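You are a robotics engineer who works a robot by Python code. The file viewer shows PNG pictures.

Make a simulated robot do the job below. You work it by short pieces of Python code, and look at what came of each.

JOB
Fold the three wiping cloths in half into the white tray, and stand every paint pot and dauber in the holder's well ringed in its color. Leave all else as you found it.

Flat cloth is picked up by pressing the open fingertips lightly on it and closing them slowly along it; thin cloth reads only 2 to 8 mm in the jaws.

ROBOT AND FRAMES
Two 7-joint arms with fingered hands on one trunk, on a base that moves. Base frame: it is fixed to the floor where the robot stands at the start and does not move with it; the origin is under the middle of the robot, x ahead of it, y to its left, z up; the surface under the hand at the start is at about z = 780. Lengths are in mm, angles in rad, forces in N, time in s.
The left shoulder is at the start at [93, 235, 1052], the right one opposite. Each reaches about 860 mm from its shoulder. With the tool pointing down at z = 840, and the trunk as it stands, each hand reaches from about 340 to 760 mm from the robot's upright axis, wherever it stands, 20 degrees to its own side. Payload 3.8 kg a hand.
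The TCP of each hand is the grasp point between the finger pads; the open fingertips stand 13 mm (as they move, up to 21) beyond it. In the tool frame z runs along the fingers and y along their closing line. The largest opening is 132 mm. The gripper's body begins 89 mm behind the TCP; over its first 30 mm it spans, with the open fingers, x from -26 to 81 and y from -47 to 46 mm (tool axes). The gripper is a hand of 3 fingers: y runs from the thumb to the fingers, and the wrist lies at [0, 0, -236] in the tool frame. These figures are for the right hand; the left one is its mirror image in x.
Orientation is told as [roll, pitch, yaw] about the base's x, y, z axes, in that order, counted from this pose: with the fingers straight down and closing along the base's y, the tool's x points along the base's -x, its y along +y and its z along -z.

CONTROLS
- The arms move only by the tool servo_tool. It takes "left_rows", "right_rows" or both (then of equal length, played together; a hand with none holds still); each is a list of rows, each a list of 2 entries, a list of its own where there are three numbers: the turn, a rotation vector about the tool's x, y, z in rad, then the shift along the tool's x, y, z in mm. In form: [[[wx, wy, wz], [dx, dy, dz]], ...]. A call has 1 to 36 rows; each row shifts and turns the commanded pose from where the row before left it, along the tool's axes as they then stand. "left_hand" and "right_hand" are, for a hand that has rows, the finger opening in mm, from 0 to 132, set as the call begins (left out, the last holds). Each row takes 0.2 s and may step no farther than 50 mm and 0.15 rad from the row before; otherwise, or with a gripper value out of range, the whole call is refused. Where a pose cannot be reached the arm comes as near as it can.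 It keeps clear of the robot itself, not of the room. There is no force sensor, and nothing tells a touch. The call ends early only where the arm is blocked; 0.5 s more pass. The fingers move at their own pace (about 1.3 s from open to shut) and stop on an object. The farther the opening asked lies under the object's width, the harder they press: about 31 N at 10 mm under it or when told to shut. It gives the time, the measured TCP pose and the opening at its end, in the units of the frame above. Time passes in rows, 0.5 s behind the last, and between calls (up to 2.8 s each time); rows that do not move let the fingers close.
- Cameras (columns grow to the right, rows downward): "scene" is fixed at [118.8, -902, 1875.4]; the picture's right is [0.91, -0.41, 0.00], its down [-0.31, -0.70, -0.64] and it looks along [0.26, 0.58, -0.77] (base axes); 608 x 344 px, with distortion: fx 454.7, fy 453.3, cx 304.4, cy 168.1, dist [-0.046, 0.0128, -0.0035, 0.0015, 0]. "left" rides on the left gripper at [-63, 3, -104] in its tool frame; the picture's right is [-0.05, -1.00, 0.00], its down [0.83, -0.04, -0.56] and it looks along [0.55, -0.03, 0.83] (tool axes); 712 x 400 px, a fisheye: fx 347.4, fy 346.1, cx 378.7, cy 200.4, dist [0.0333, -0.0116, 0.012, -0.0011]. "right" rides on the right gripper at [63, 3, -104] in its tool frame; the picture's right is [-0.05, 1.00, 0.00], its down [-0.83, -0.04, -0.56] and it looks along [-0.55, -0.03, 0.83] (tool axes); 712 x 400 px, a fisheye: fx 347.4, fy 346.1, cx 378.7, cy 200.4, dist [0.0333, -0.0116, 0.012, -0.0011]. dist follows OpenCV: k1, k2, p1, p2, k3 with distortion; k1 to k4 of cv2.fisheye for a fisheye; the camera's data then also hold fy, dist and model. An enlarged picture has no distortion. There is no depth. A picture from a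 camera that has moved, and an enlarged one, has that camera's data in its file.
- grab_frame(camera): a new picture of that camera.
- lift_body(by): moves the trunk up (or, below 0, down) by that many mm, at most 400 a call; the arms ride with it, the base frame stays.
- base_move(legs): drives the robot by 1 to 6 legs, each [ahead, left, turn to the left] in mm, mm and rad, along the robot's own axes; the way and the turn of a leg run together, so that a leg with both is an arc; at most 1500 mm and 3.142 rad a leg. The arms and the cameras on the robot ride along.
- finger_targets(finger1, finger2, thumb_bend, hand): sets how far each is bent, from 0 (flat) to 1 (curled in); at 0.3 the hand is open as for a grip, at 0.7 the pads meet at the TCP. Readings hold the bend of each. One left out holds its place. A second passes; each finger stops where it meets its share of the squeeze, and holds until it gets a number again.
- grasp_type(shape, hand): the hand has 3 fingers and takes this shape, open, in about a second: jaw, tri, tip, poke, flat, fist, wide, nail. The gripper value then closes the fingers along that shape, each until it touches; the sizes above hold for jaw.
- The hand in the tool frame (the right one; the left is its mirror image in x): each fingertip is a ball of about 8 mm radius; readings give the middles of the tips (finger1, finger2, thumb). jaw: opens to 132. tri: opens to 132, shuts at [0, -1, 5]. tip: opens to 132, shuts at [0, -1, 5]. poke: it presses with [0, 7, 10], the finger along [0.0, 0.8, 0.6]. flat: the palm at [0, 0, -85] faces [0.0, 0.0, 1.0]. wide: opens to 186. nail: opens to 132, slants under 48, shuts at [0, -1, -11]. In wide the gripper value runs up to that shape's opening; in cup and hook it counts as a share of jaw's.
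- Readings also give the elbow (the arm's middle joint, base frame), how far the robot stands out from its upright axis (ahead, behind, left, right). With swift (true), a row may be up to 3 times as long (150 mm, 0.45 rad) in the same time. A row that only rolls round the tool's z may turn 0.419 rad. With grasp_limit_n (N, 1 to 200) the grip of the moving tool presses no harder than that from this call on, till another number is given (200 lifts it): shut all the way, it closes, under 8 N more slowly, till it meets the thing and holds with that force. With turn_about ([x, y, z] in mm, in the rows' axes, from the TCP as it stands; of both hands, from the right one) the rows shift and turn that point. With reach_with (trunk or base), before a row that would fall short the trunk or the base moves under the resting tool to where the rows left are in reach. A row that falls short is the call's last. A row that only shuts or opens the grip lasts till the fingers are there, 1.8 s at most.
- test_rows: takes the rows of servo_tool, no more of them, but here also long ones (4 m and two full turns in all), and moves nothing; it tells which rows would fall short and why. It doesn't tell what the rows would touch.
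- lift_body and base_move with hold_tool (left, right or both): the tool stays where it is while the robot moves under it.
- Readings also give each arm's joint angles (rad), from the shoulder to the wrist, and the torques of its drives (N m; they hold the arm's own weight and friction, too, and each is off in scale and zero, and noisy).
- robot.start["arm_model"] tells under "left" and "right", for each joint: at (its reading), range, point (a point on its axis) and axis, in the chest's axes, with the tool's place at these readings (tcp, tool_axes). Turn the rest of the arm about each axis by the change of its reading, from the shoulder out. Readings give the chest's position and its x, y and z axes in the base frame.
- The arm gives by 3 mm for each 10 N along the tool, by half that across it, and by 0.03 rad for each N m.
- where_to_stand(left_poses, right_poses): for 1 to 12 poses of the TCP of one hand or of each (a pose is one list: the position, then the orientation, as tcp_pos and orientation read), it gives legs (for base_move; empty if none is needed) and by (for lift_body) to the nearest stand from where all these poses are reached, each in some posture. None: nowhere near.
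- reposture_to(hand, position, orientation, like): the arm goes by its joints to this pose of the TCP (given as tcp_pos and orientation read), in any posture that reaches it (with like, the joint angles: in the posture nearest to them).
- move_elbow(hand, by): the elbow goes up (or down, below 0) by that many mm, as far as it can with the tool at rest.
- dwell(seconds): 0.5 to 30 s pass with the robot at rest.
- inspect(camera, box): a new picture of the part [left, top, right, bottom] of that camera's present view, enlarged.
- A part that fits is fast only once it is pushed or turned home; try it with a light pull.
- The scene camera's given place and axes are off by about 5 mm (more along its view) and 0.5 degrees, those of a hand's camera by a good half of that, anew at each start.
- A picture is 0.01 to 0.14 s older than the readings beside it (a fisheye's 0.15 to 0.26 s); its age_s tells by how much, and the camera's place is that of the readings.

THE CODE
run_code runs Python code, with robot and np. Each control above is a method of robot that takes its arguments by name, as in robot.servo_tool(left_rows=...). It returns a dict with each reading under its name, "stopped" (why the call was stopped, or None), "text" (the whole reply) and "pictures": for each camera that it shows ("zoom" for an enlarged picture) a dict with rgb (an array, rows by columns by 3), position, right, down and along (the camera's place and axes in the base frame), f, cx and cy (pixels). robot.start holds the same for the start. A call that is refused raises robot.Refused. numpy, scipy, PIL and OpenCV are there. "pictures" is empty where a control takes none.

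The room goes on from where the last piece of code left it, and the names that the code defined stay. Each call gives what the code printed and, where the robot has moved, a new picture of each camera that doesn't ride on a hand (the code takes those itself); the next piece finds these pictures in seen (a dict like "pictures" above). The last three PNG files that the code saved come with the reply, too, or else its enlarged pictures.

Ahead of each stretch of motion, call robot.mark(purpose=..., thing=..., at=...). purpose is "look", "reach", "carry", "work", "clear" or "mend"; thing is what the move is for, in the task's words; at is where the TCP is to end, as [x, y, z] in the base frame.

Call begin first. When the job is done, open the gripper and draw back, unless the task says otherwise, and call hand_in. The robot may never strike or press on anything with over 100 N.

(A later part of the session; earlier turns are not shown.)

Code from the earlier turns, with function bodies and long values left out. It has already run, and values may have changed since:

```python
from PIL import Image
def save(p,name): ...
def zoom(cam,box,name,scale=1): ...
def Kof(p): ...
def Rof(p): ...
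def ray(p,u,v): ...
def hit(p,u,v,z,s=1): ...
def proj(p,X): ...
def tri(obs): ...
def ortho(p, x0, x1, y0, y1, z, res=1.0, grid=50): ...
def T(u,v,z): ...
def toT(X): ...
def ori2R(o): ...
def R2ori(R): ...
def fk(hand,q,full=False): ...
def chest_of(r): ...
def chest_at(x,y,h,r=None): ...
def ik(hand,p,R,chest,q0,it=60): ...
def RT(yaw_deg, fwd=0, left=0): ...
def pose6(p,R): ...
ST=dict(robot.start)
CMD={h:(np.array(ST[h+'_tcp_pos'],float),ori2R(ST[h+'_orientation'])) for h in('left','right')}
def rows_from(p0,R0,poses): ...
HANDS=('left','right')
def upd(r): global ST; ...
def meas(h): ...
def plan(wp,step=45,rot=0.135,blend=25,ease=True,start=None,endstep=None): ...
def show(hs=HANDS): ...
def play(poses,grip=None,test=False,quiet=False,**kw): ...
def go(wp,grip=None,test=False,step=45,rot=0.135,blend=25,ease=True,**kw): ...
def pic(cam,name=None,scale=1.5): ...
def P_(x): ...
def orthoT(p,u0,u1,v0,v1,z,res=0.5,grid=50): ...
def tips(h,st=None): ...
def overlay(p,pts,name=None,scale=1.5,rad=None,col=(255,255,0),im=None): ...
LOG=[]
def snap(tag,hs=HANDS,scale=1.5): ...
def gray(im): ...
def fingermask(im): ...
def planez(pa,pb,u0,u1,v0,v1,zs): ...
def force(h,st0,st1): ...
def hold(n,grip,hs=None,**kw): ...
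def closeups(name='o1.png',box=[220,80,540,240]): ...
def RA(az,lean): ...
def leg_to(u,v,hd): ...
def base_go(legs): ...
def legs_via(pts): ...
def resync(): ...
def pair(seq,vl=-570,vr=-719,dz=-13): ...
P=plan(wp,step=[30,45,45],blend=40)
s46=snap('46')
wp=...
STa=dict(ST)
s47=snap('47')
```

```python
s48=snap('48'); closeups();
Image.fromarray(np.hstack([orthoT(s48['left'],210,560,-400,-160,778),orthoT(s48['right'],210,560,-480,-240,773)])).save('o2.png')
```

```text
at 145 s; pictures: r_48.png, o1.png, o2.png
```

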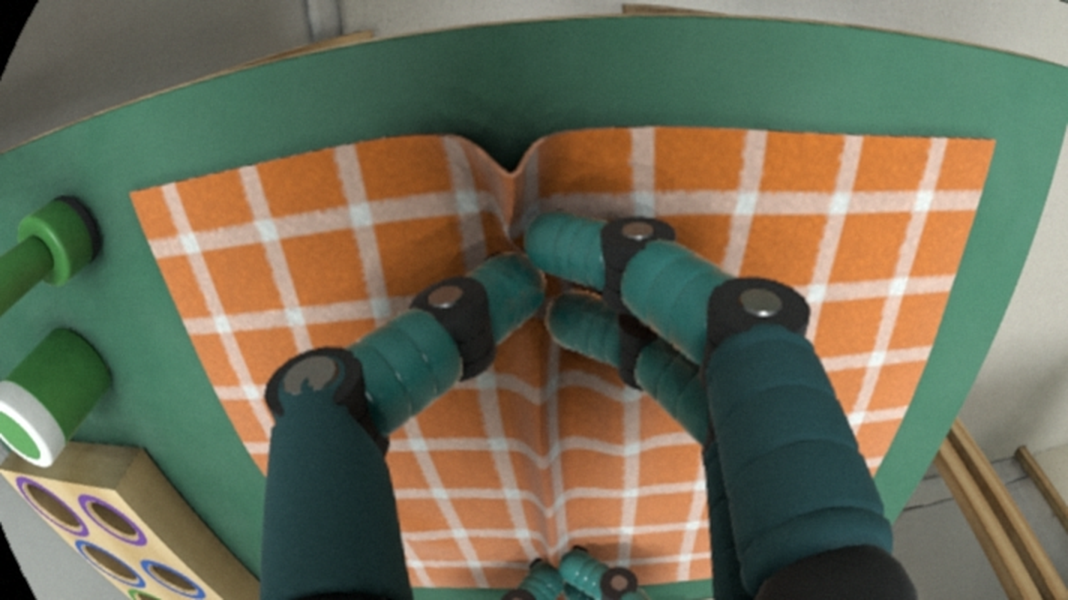

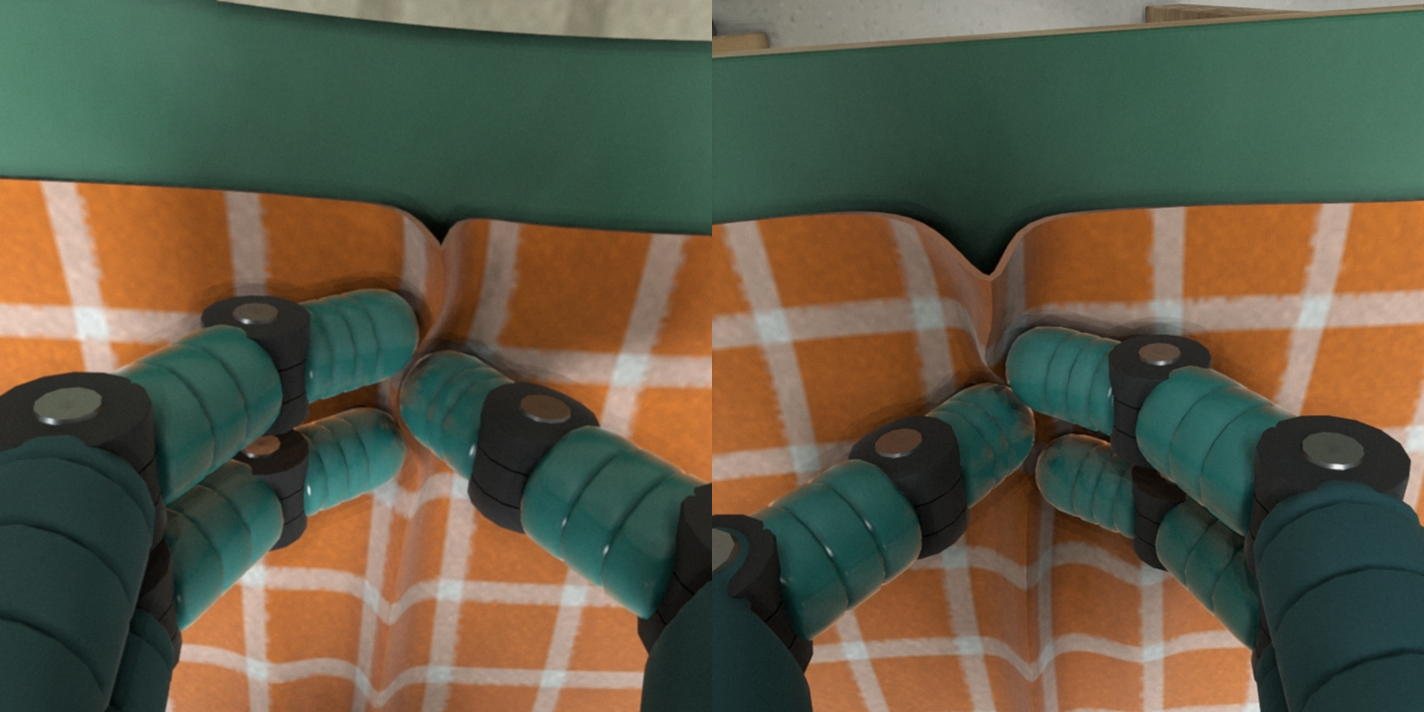

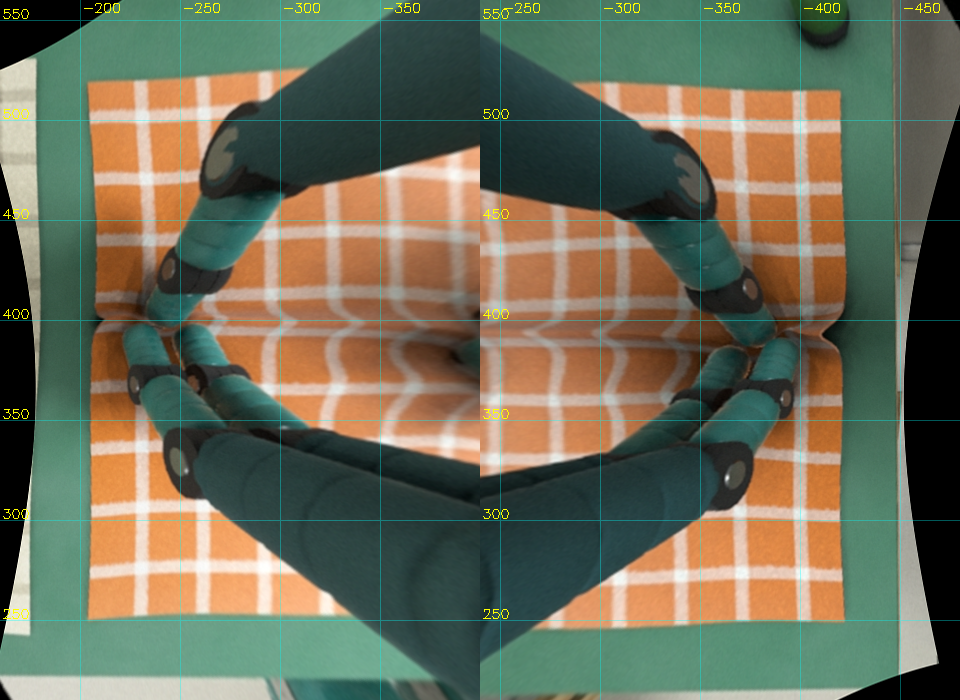

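```python
robot.mark(purpose='mend',thing='orange wiping cloth',at=T(380,-391,794).tolist())
def seq(u0,u1,v,zc):
    return [(T(u0,v,zc+3.5),RT(90,-0.5)),(T((u0+u1)/2,v,zc+4),RT(90,0.3)),(T(u1,v,zc+3.5),RT(90,0.3)),(T(u1,v,zc),RT(90,0.3)),(T(u1,v,zc-2.2),RT(90,0.3))]
r=play({'left':seq(389,382,-238,796.6),'right':seq(379.5,379,-391,794.1)},{'left':30,'right':26},grasp_limit_n=200)
for h in HANDS: print(h,ST[h+'_fingertips'],ST[h+'_bend'])
s49=snap('49')
Image.fromarray(np.hstack([orthoT(s49['left'],210,560,-400,-160,778),orthoT(s49['right'],210,560,-480,-240,773)])).save('o2.png')
```

```text
left uvz [ 382.  -238.4  796.7] err [ 0.  -0.4  2.3] rot err [-0.002, 0.001, 0.0] w 28.6 q [1.4, 1.97, -1.15, 2.17, -1.43, 1.18, 0.59] elb [ 134.9 -107.1 1141. ]
right uvz [ 377.3 -390.8  793.8] err [-1.7  0.2  1.9] rot err [-0.003, 0.006, 0.005] w 25.9 q [2.2, -0.1, -1.39, 1.02, 1.62, -1.48, -1.57] elb [ 350.9 -686.6 1054.9]
clock 146.8 chest [-74.3, -648.6, 1050.3] base [-117.6, -637.6, -0.177] stopped None
left [[-12.2, 23.0, 4.7], [12.5, 23.8, 4.1], [0.0, -24.6, 3.8]] [0.61, 0.61, 0.61]
right [[12.1, 20.8, 4.9], [-12.1, 20.3, 4.4], [-0.2, -22.6, 3.9]] [0.62, 0.63, 0.62]
at 147 s; pictures: scene, l_49.png, r_49.png, o2.png
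```

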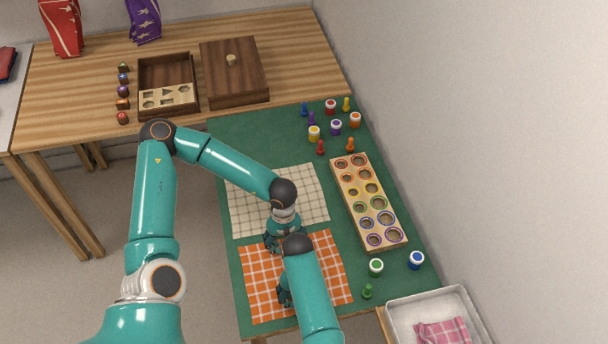

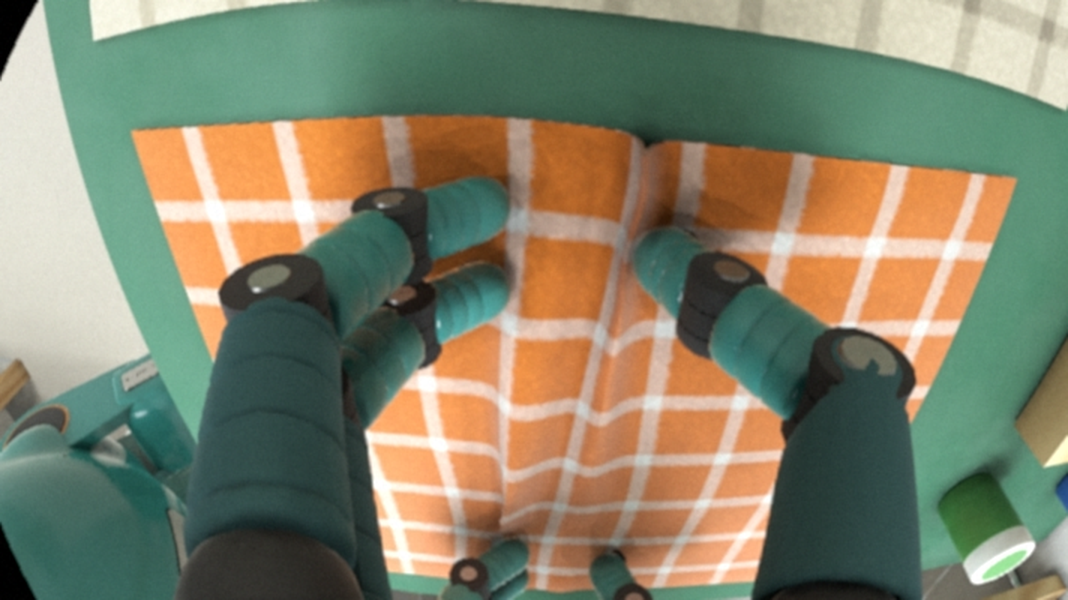

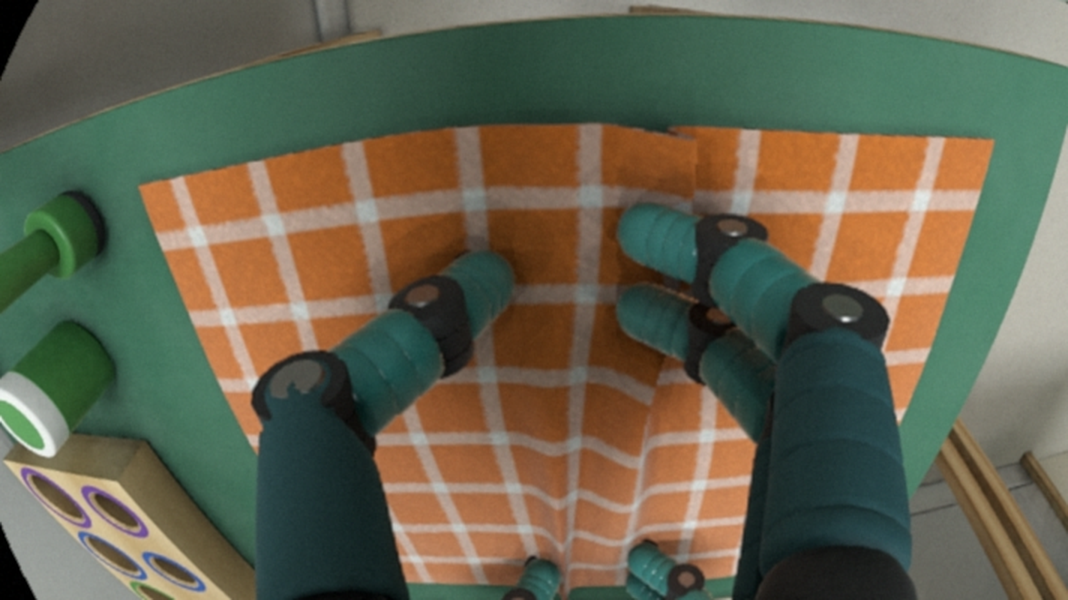

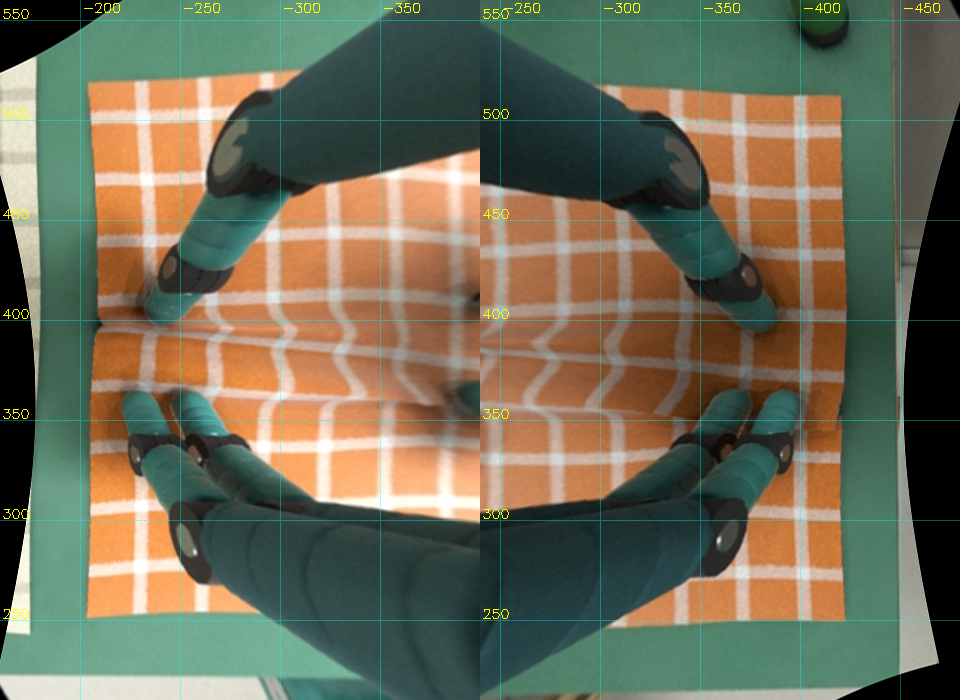

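```python
r=play({'right':[(T(378,-391,797.5),RT(90,0.3)),(T(371,-391,797.5),RT(90,0.3)),(T(371,-391,794),RT(90,0.3)),(T(371,-391,792),RT(90,0.3))]})
s50=snap('50',['right'])
robot.mark(purpose='work',thing='orange wiping cloth',at=CMD['right'][0].tolist())
r=hold(10,{'left':0,'right':0},grasp_limit_n=7.5)
for h in HANDS: print(h,ST[h+'_fingertips'],ST[h+'_bend'])
```

```text
right uvz [ 368.7 -391.   794.3] err [-2.3  0.   2.3] rot err [-0.0, 0.008, 0.005] w 25.8 q [2.22, -0.09, -1.41, 1.05, 1.65, -1.47, -1.54] elb [ 351.  -687.6 1060. ]
clock 148.1 chest [-74.3, -648.8, 1050.4] base [-117.6, -637.7, -0.177] stopped None
left uvz [ 381.1 -238.3  797. ] err [-0.9 -0.3  2.6] rot err [-0.004, 0.003, 0.0] w 0.0 q [1.4, 1.97, -1.15, 2.17, -1.43, 1.18, 0.59] elb [ 133.8 -107.4 1141. ]
right uvz [ 367.5 -390.6  793.8] err [-3.5  0.4  1.8] rot err [0.003, 0.003, 0.003] w 0.0 q [2.22, -0.09, -1.41, 1.06, 1.64, -1.46, -1.53] elb [ 351.  -687.6 1060. ]
clock 151.1 chest [-74.7, -648.7, 1050.4] base [-117.6, -637.6, -0.177] stopped None
left [[-12.0, 13.2, 4.0], [11.6, 5.8, 5.9], [-0.4, -1.1, 3.1]] [0.68, 0.71, 0.7]
right [[12.1, 10.9, 4.2], [-12.7, 10.0, 4.3], [-0.5, 0.5, 2.0]] [0.69, 0.69, 0.7]
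at 151 s; pictures: scene, r_50.png
```

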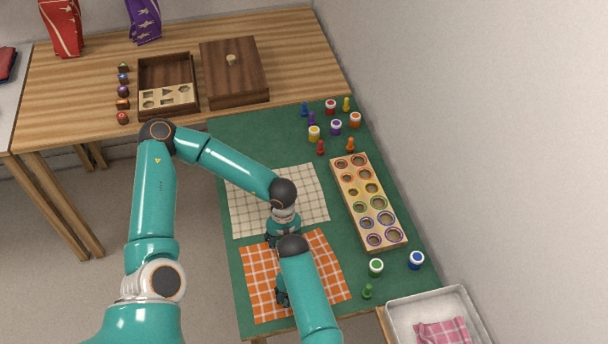

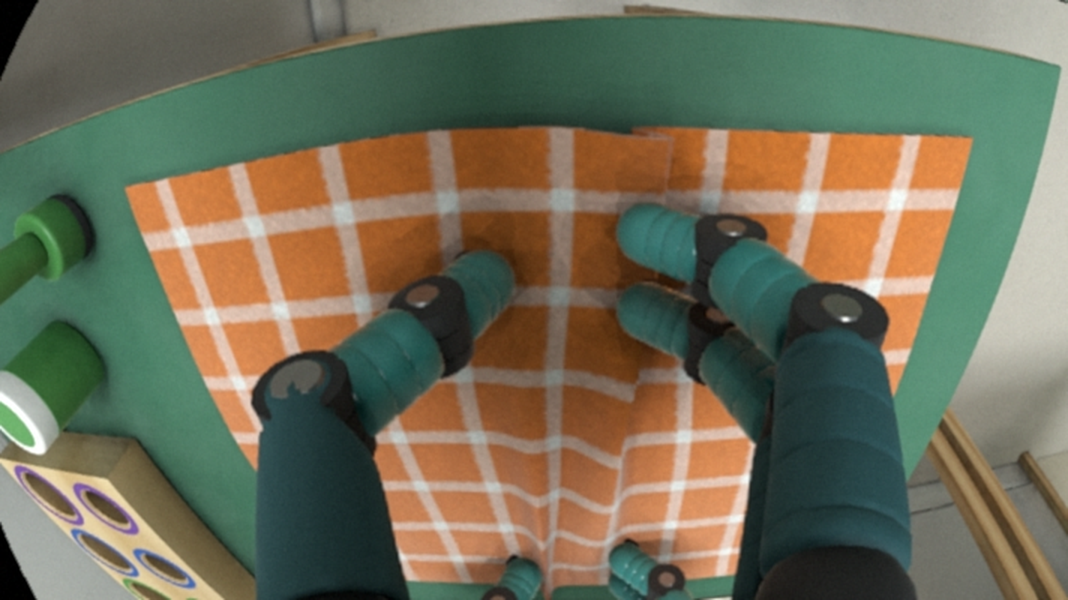

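```python
s51=snap('51'); closeups();
Image.fromarray(np.hstack([orthoT(s51['left'],210,560,-400,-160,778),orthoT(s51['right'],210,560,-480,-240,773)])).save('o2.png')
```

```text
at 151 s; pictures: r_51.png, o1.png, o2.png
```

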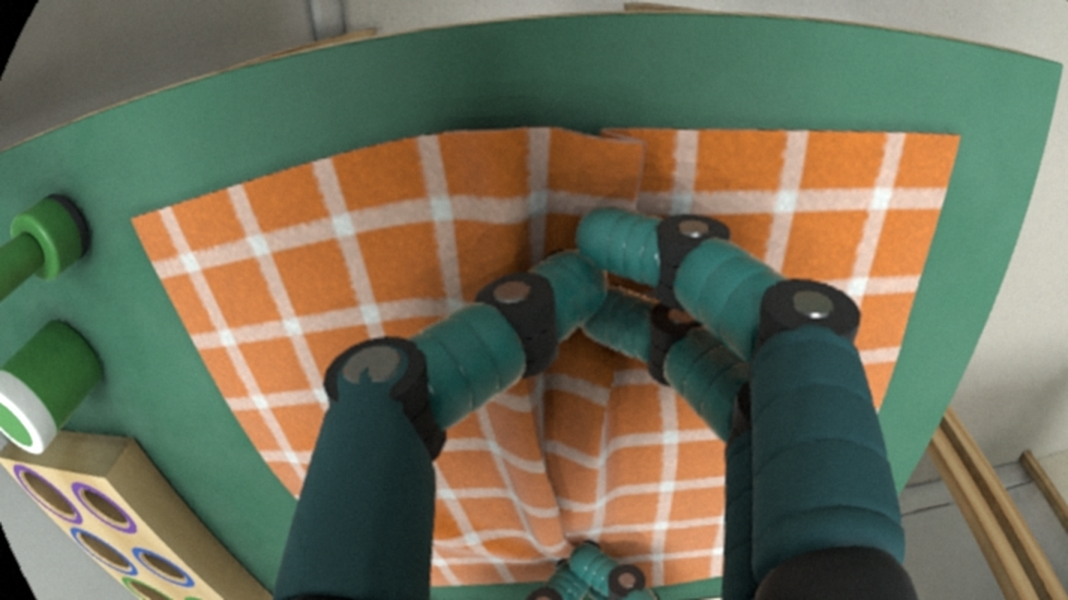

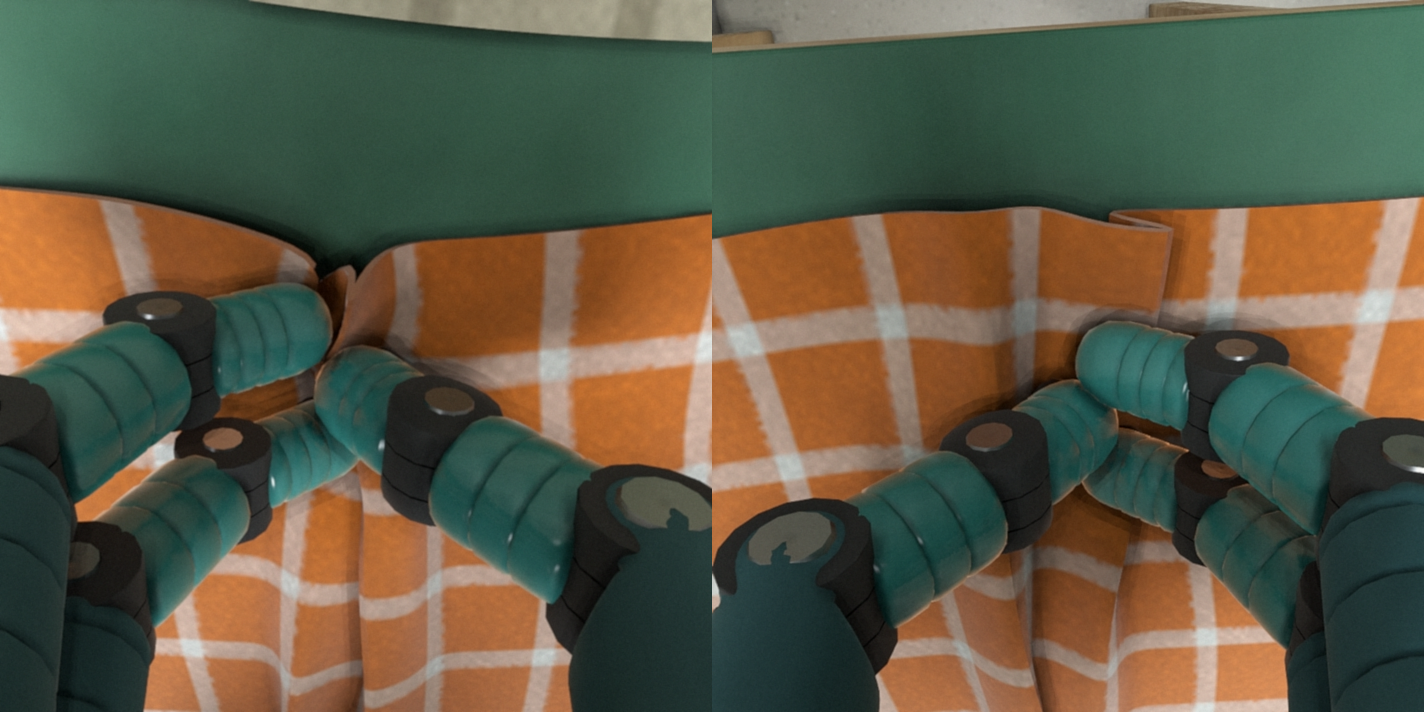

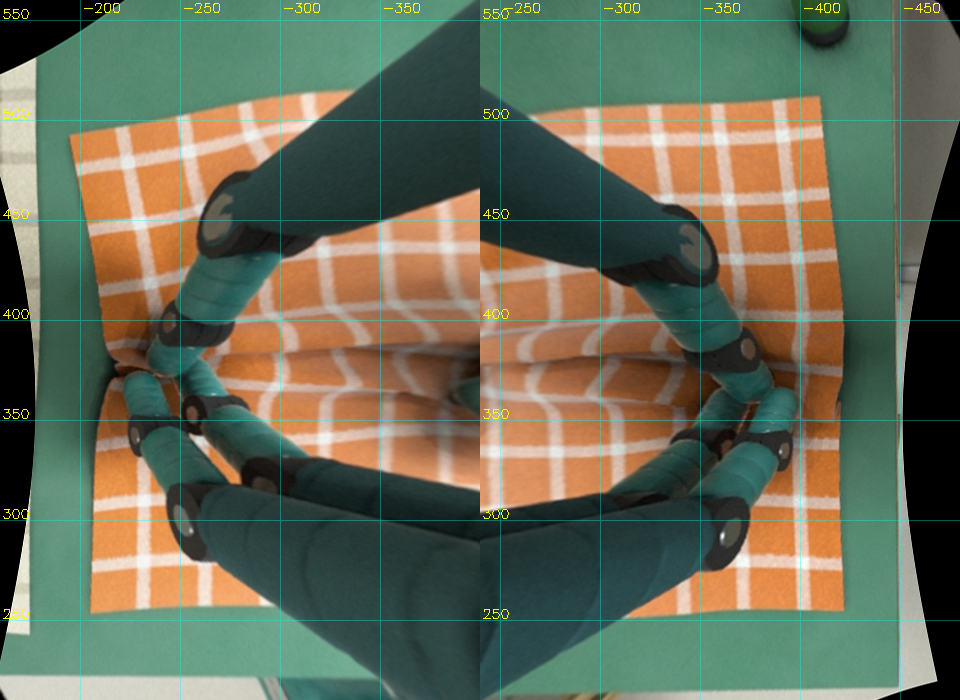

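```python
import inspect as _i
show()
snap('o0',['left','right'])
```

```text
left uvz [ 381.1 -238.3  797. ] err [-0.9 -0.3  2.6] rot err [-0.004, 0.003, 0.0] w 0.0 q [1.4, 1.97, -1.15, 2.17, -1.43, 1.18, 0.59] elb [ 133.8 -107.4 1141. ]
right uvz [ 367.5 -390.6  793.8] err [-3.5  0.4  1.8] rot err [0.003, 0.003, 0.003] w 0.0 q [2.22, -0.09, -1.41, 1.06, 1.64, -1.46, -1.53] elb [ 351.  -687.6 1060. ]
clock 151.1 chest [-74.7, -648.7, 1050.4] base [-117.6, -637.6, -0.177] stopped None
at 151 s; pictures: l_o0.png, r_o0.png
```

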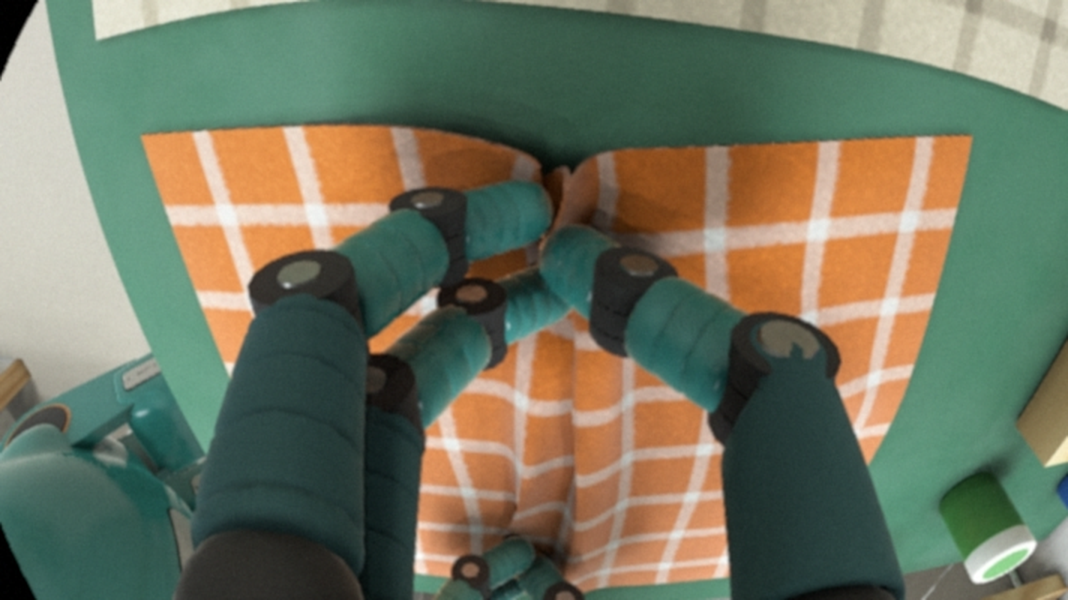

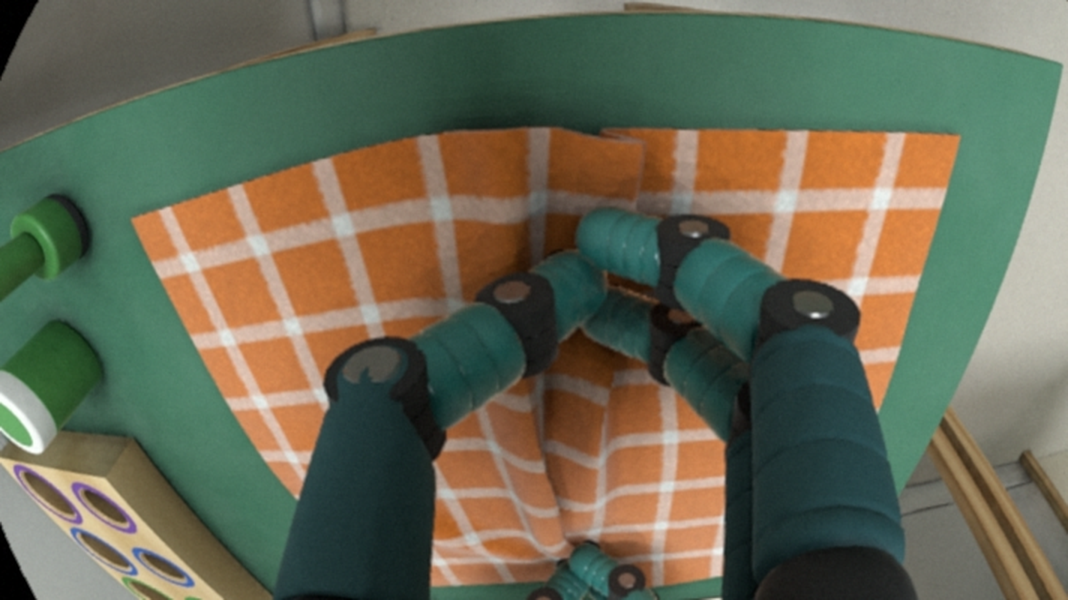

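```python
robot.mark(purpose='carry',thing='orange wiping cloth',at=list(T(382,-238,840)))
go({'left':[(T(381,-238,840),RT(90,0.3))],'right':[(T(370,-391,838),RT(90,0.3))]},step=14)
snap('o1',['left','right'])
```

```text
left uvz [ 381.  -238.1  840.1] err [-0.  -0.1  0.1] rot err [-0.004, 0.001, 0.0] w 0.0 q [1.45, 2.02, -1.08, 2.17, -1.33, 1.28, 0.56] elb [ 120.  -110.  1154.1]
right uvz [ 368.9 -391.3  838.2] err [-1.1 -0.3  0.2] rot err [-0.003, 0.001, 0.001] w 0.0 q [2.28, -0.06, -1.35, 1.07, 1.67, -1.53, -1.53] elb [ 351.6 -689.6 1082.9]
clock 152.6 chest [-73.8, -648.4, 1050.3] base [-117.6, -637.6, -0.177] stopped None
at 153 s; pictures: scene, l_o1.png, r_o1.png
```

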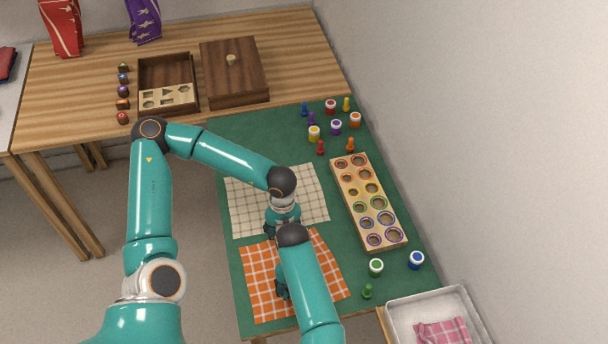

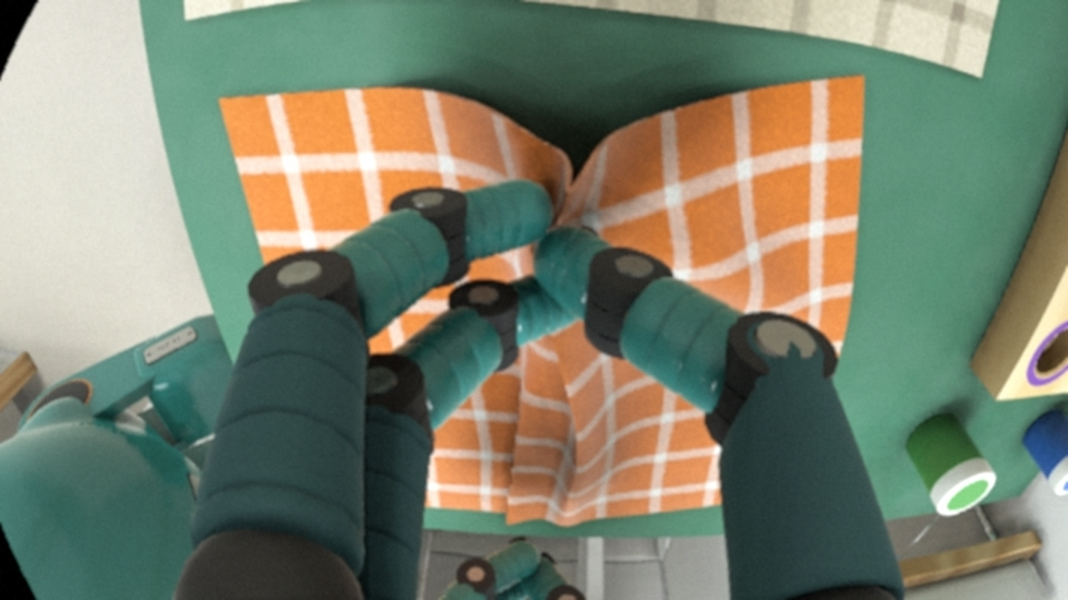

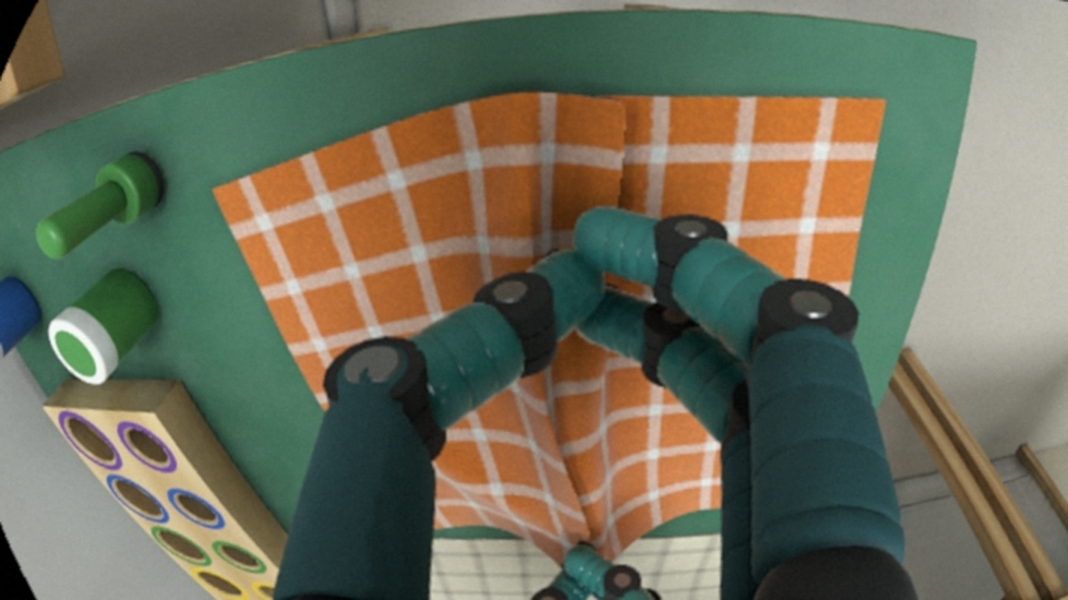

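```python
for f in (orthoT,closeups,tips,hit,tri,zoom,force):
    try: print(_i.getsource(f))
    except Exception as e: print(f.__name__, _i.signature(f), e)
pl,pr=LOG[-2],LOG[-1]
from PIL import Image
a=orthoT(pr,220,540,-470,-170,775,res=0.4,grid=20)
print(type(a))
(a if hasattr(a,'save') else Image.fromarray(a)).save('oR.png')
print(tips('right'))
```

```text
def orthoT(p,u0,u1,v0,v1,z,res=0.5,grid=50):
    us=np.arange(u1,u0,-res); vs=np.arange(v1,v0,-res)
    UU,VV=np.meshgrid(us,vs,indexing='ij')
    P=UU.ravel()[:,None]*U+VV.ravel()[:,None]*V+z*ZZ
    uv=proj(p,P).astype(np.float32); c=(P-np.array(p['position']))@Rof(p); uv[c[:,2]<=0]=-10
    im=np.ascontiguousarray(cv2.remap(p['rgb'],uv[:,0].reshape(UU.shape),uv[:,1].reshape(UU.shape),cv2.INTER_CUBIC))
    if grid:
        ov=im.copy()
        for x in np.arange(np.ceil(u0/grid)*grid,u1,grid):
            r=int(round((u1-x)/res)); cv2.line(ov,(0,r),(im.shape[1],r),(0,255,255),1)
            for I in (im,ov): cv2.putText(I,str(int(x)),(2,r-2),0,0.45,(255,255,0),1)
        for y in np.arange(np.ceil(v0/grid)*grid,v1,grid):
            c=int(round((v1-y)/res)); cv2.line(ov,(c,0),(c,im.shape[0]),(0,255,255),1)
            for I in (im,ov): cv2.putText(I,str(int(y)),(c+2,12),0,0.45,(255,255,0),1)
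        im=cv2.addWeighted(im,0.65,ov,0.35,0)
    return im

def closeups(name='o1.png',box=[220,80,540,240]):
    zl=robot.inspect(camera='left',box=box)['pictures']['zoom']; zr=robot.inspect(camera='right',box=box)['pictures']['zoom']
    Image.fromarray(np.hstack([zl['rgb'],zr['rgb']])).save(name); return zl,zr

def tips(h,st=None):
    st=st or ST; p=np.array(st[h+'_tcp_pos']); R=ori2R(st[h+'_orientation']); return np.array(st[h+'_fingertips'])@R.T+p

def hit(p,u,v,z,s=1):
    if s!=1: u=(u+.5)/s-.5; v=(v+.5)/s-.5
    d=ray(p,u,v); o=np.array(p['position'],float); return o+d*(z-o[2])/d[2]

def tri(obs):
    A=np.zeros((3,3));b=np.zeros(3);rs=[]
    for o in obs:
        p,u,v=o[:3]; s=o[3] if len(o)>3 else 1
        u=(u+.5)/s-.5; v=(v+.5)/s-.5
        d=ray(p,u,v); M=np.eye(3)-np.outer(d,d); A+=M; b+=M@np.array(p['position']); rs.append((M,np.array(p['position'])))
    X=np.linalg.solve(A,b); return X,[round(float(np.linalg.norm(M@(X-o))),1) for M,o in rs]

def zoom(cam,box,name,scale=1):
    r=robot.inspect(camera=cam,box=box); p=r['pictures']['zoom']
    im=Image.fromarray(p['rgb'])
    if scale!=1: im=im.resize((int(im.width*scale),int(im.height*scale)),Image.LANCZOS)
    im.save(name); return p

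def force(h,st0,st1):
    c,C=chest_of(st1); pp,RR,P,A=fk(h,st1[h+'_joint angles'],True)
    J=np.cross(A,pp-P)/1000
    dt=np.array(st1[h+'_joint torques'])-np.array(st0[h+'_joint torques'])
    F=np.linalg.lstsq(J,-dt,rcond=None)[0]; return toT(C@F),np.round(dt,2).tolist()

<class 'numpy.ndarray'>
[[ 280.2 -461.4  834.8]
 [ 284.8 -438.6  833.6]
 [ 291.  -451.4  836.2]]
at 153 s; pictures: oR.png
```

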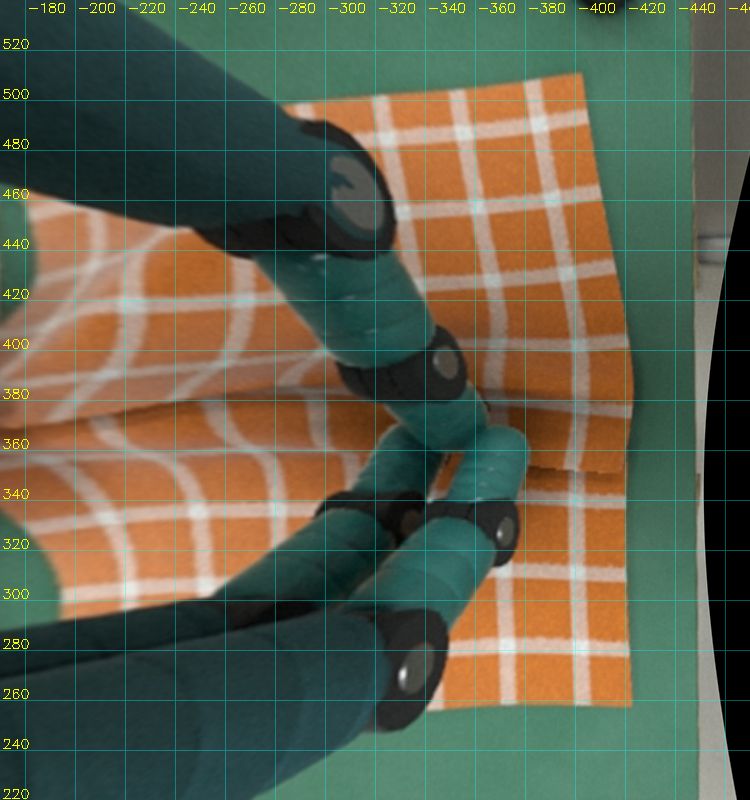

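```python
zl=zoom('left',[280,260,460,400],'a.png',1.6)
zr=zoom('right',[290,40,490,200],'b.png',1.6)
zr2=zoom('right',[300,200,480,400],'c.png',1.6)
print(zl['rgb'].shape)
```

```text
(712, 712, 3)
at 153 s; pictures: a.png, b.png, c.png
```

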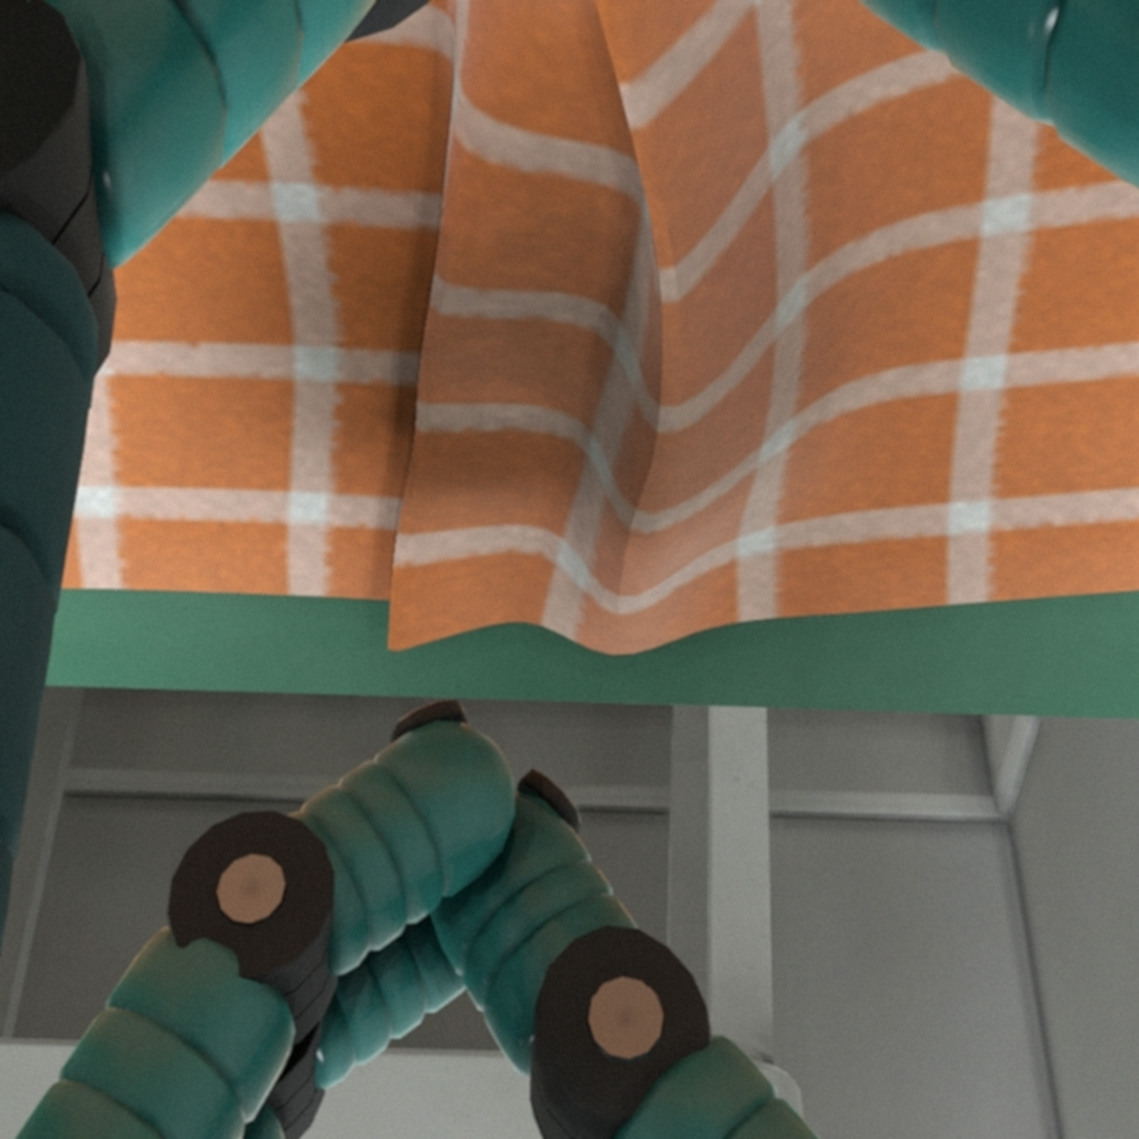

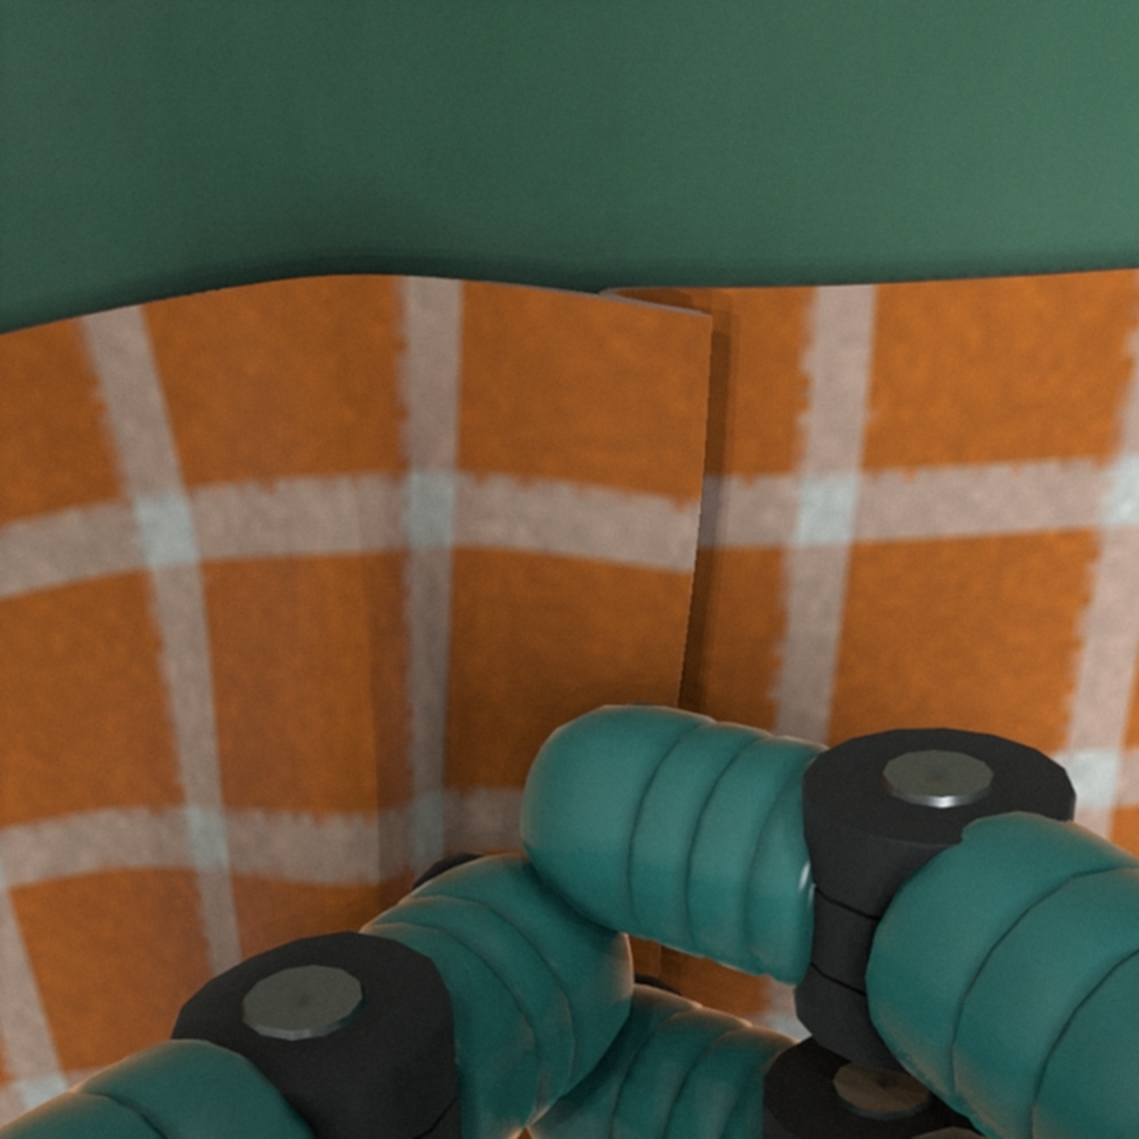

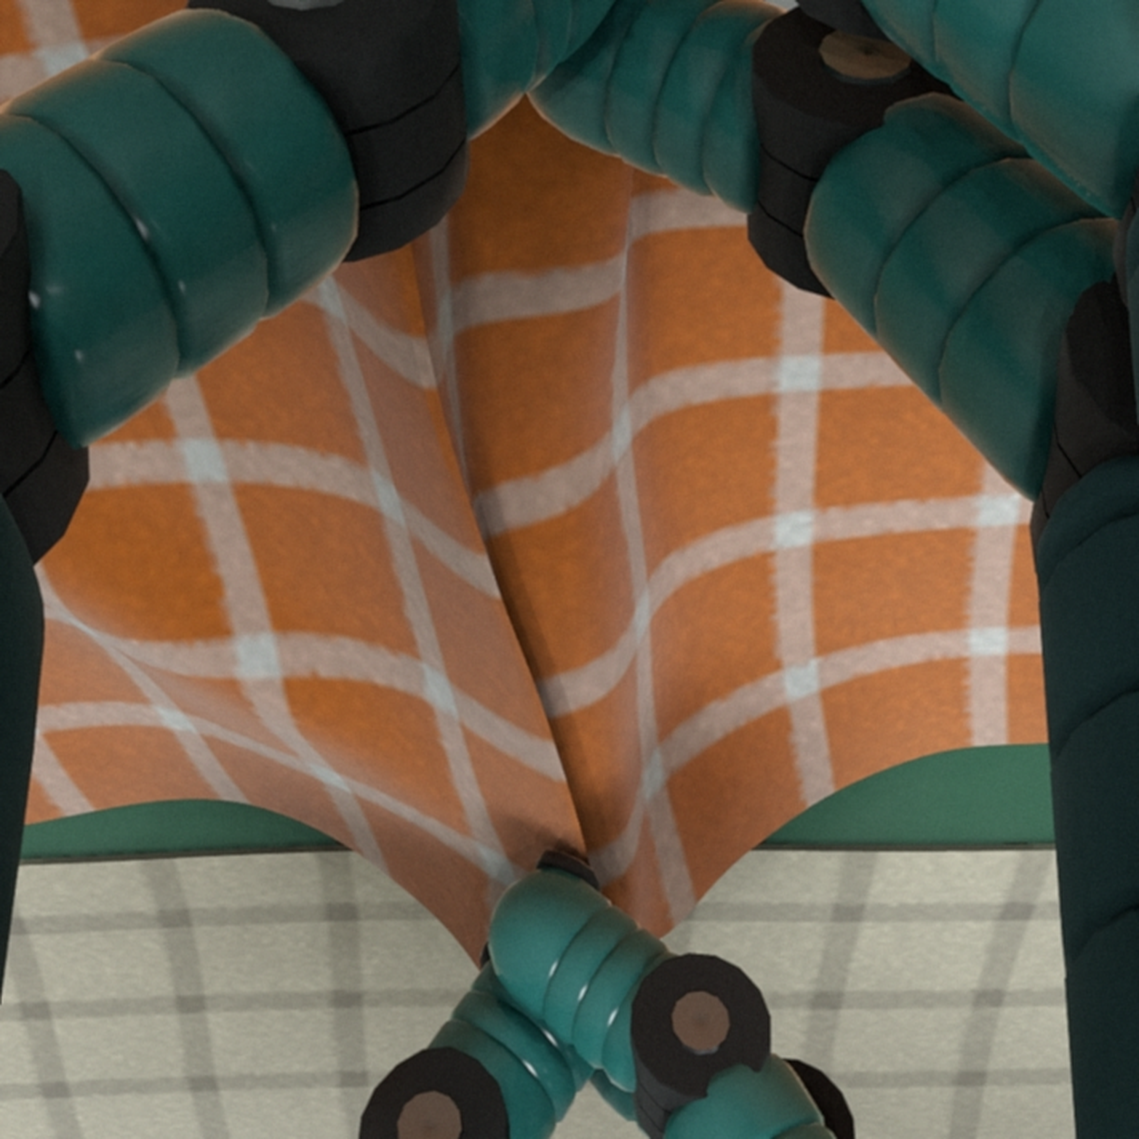

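```python
robot.mark(purpose='mend',thing='orange wiping cloth',at=list(T(381,-385,822)))
go({'left':[(T(381,-238,875),RT(90,0.3))],'right':[(T(381,-385,824),RT(90,0.3))]},grip={'right':46},step=14)
snap('o2',['right'])
zl=zoom('left',[280,240,460,400],'a.png',1.3)
Image.fromarray(orthoT(LOG[-1],220,540,-470,-170,775,res=0.4,grid=20)).save('oR.png')
```

```text
left uvz [ 381.  -237.7  875. ] err [0.  0.3 0. ] rot err [-0.005, 0.001, -0.002] w 0.0 q [1.49, 2.05, -1.01, 2.15, -1.26, 1.37, 0.53] elb [ 112.1 -111.4 1160. ]
right uvz [ 380.3 -385.3  824.2] err [-0.7 -0.3  0.2] rot err [-0.001, 0.0, 0.001] w 46.4 q [2.26, -0.1, -1.36, 0.98, 1.66, -1.52, -1.58] elb [ 347.1 -682.2 1073.1]
clock 154.1 chest [-73.8, -648.4, 1050.3] base [-117.6, -637.6, -0.177] stopped None
at 154 s; pictures: scene, r_o2.png, a.png, oR.png
```

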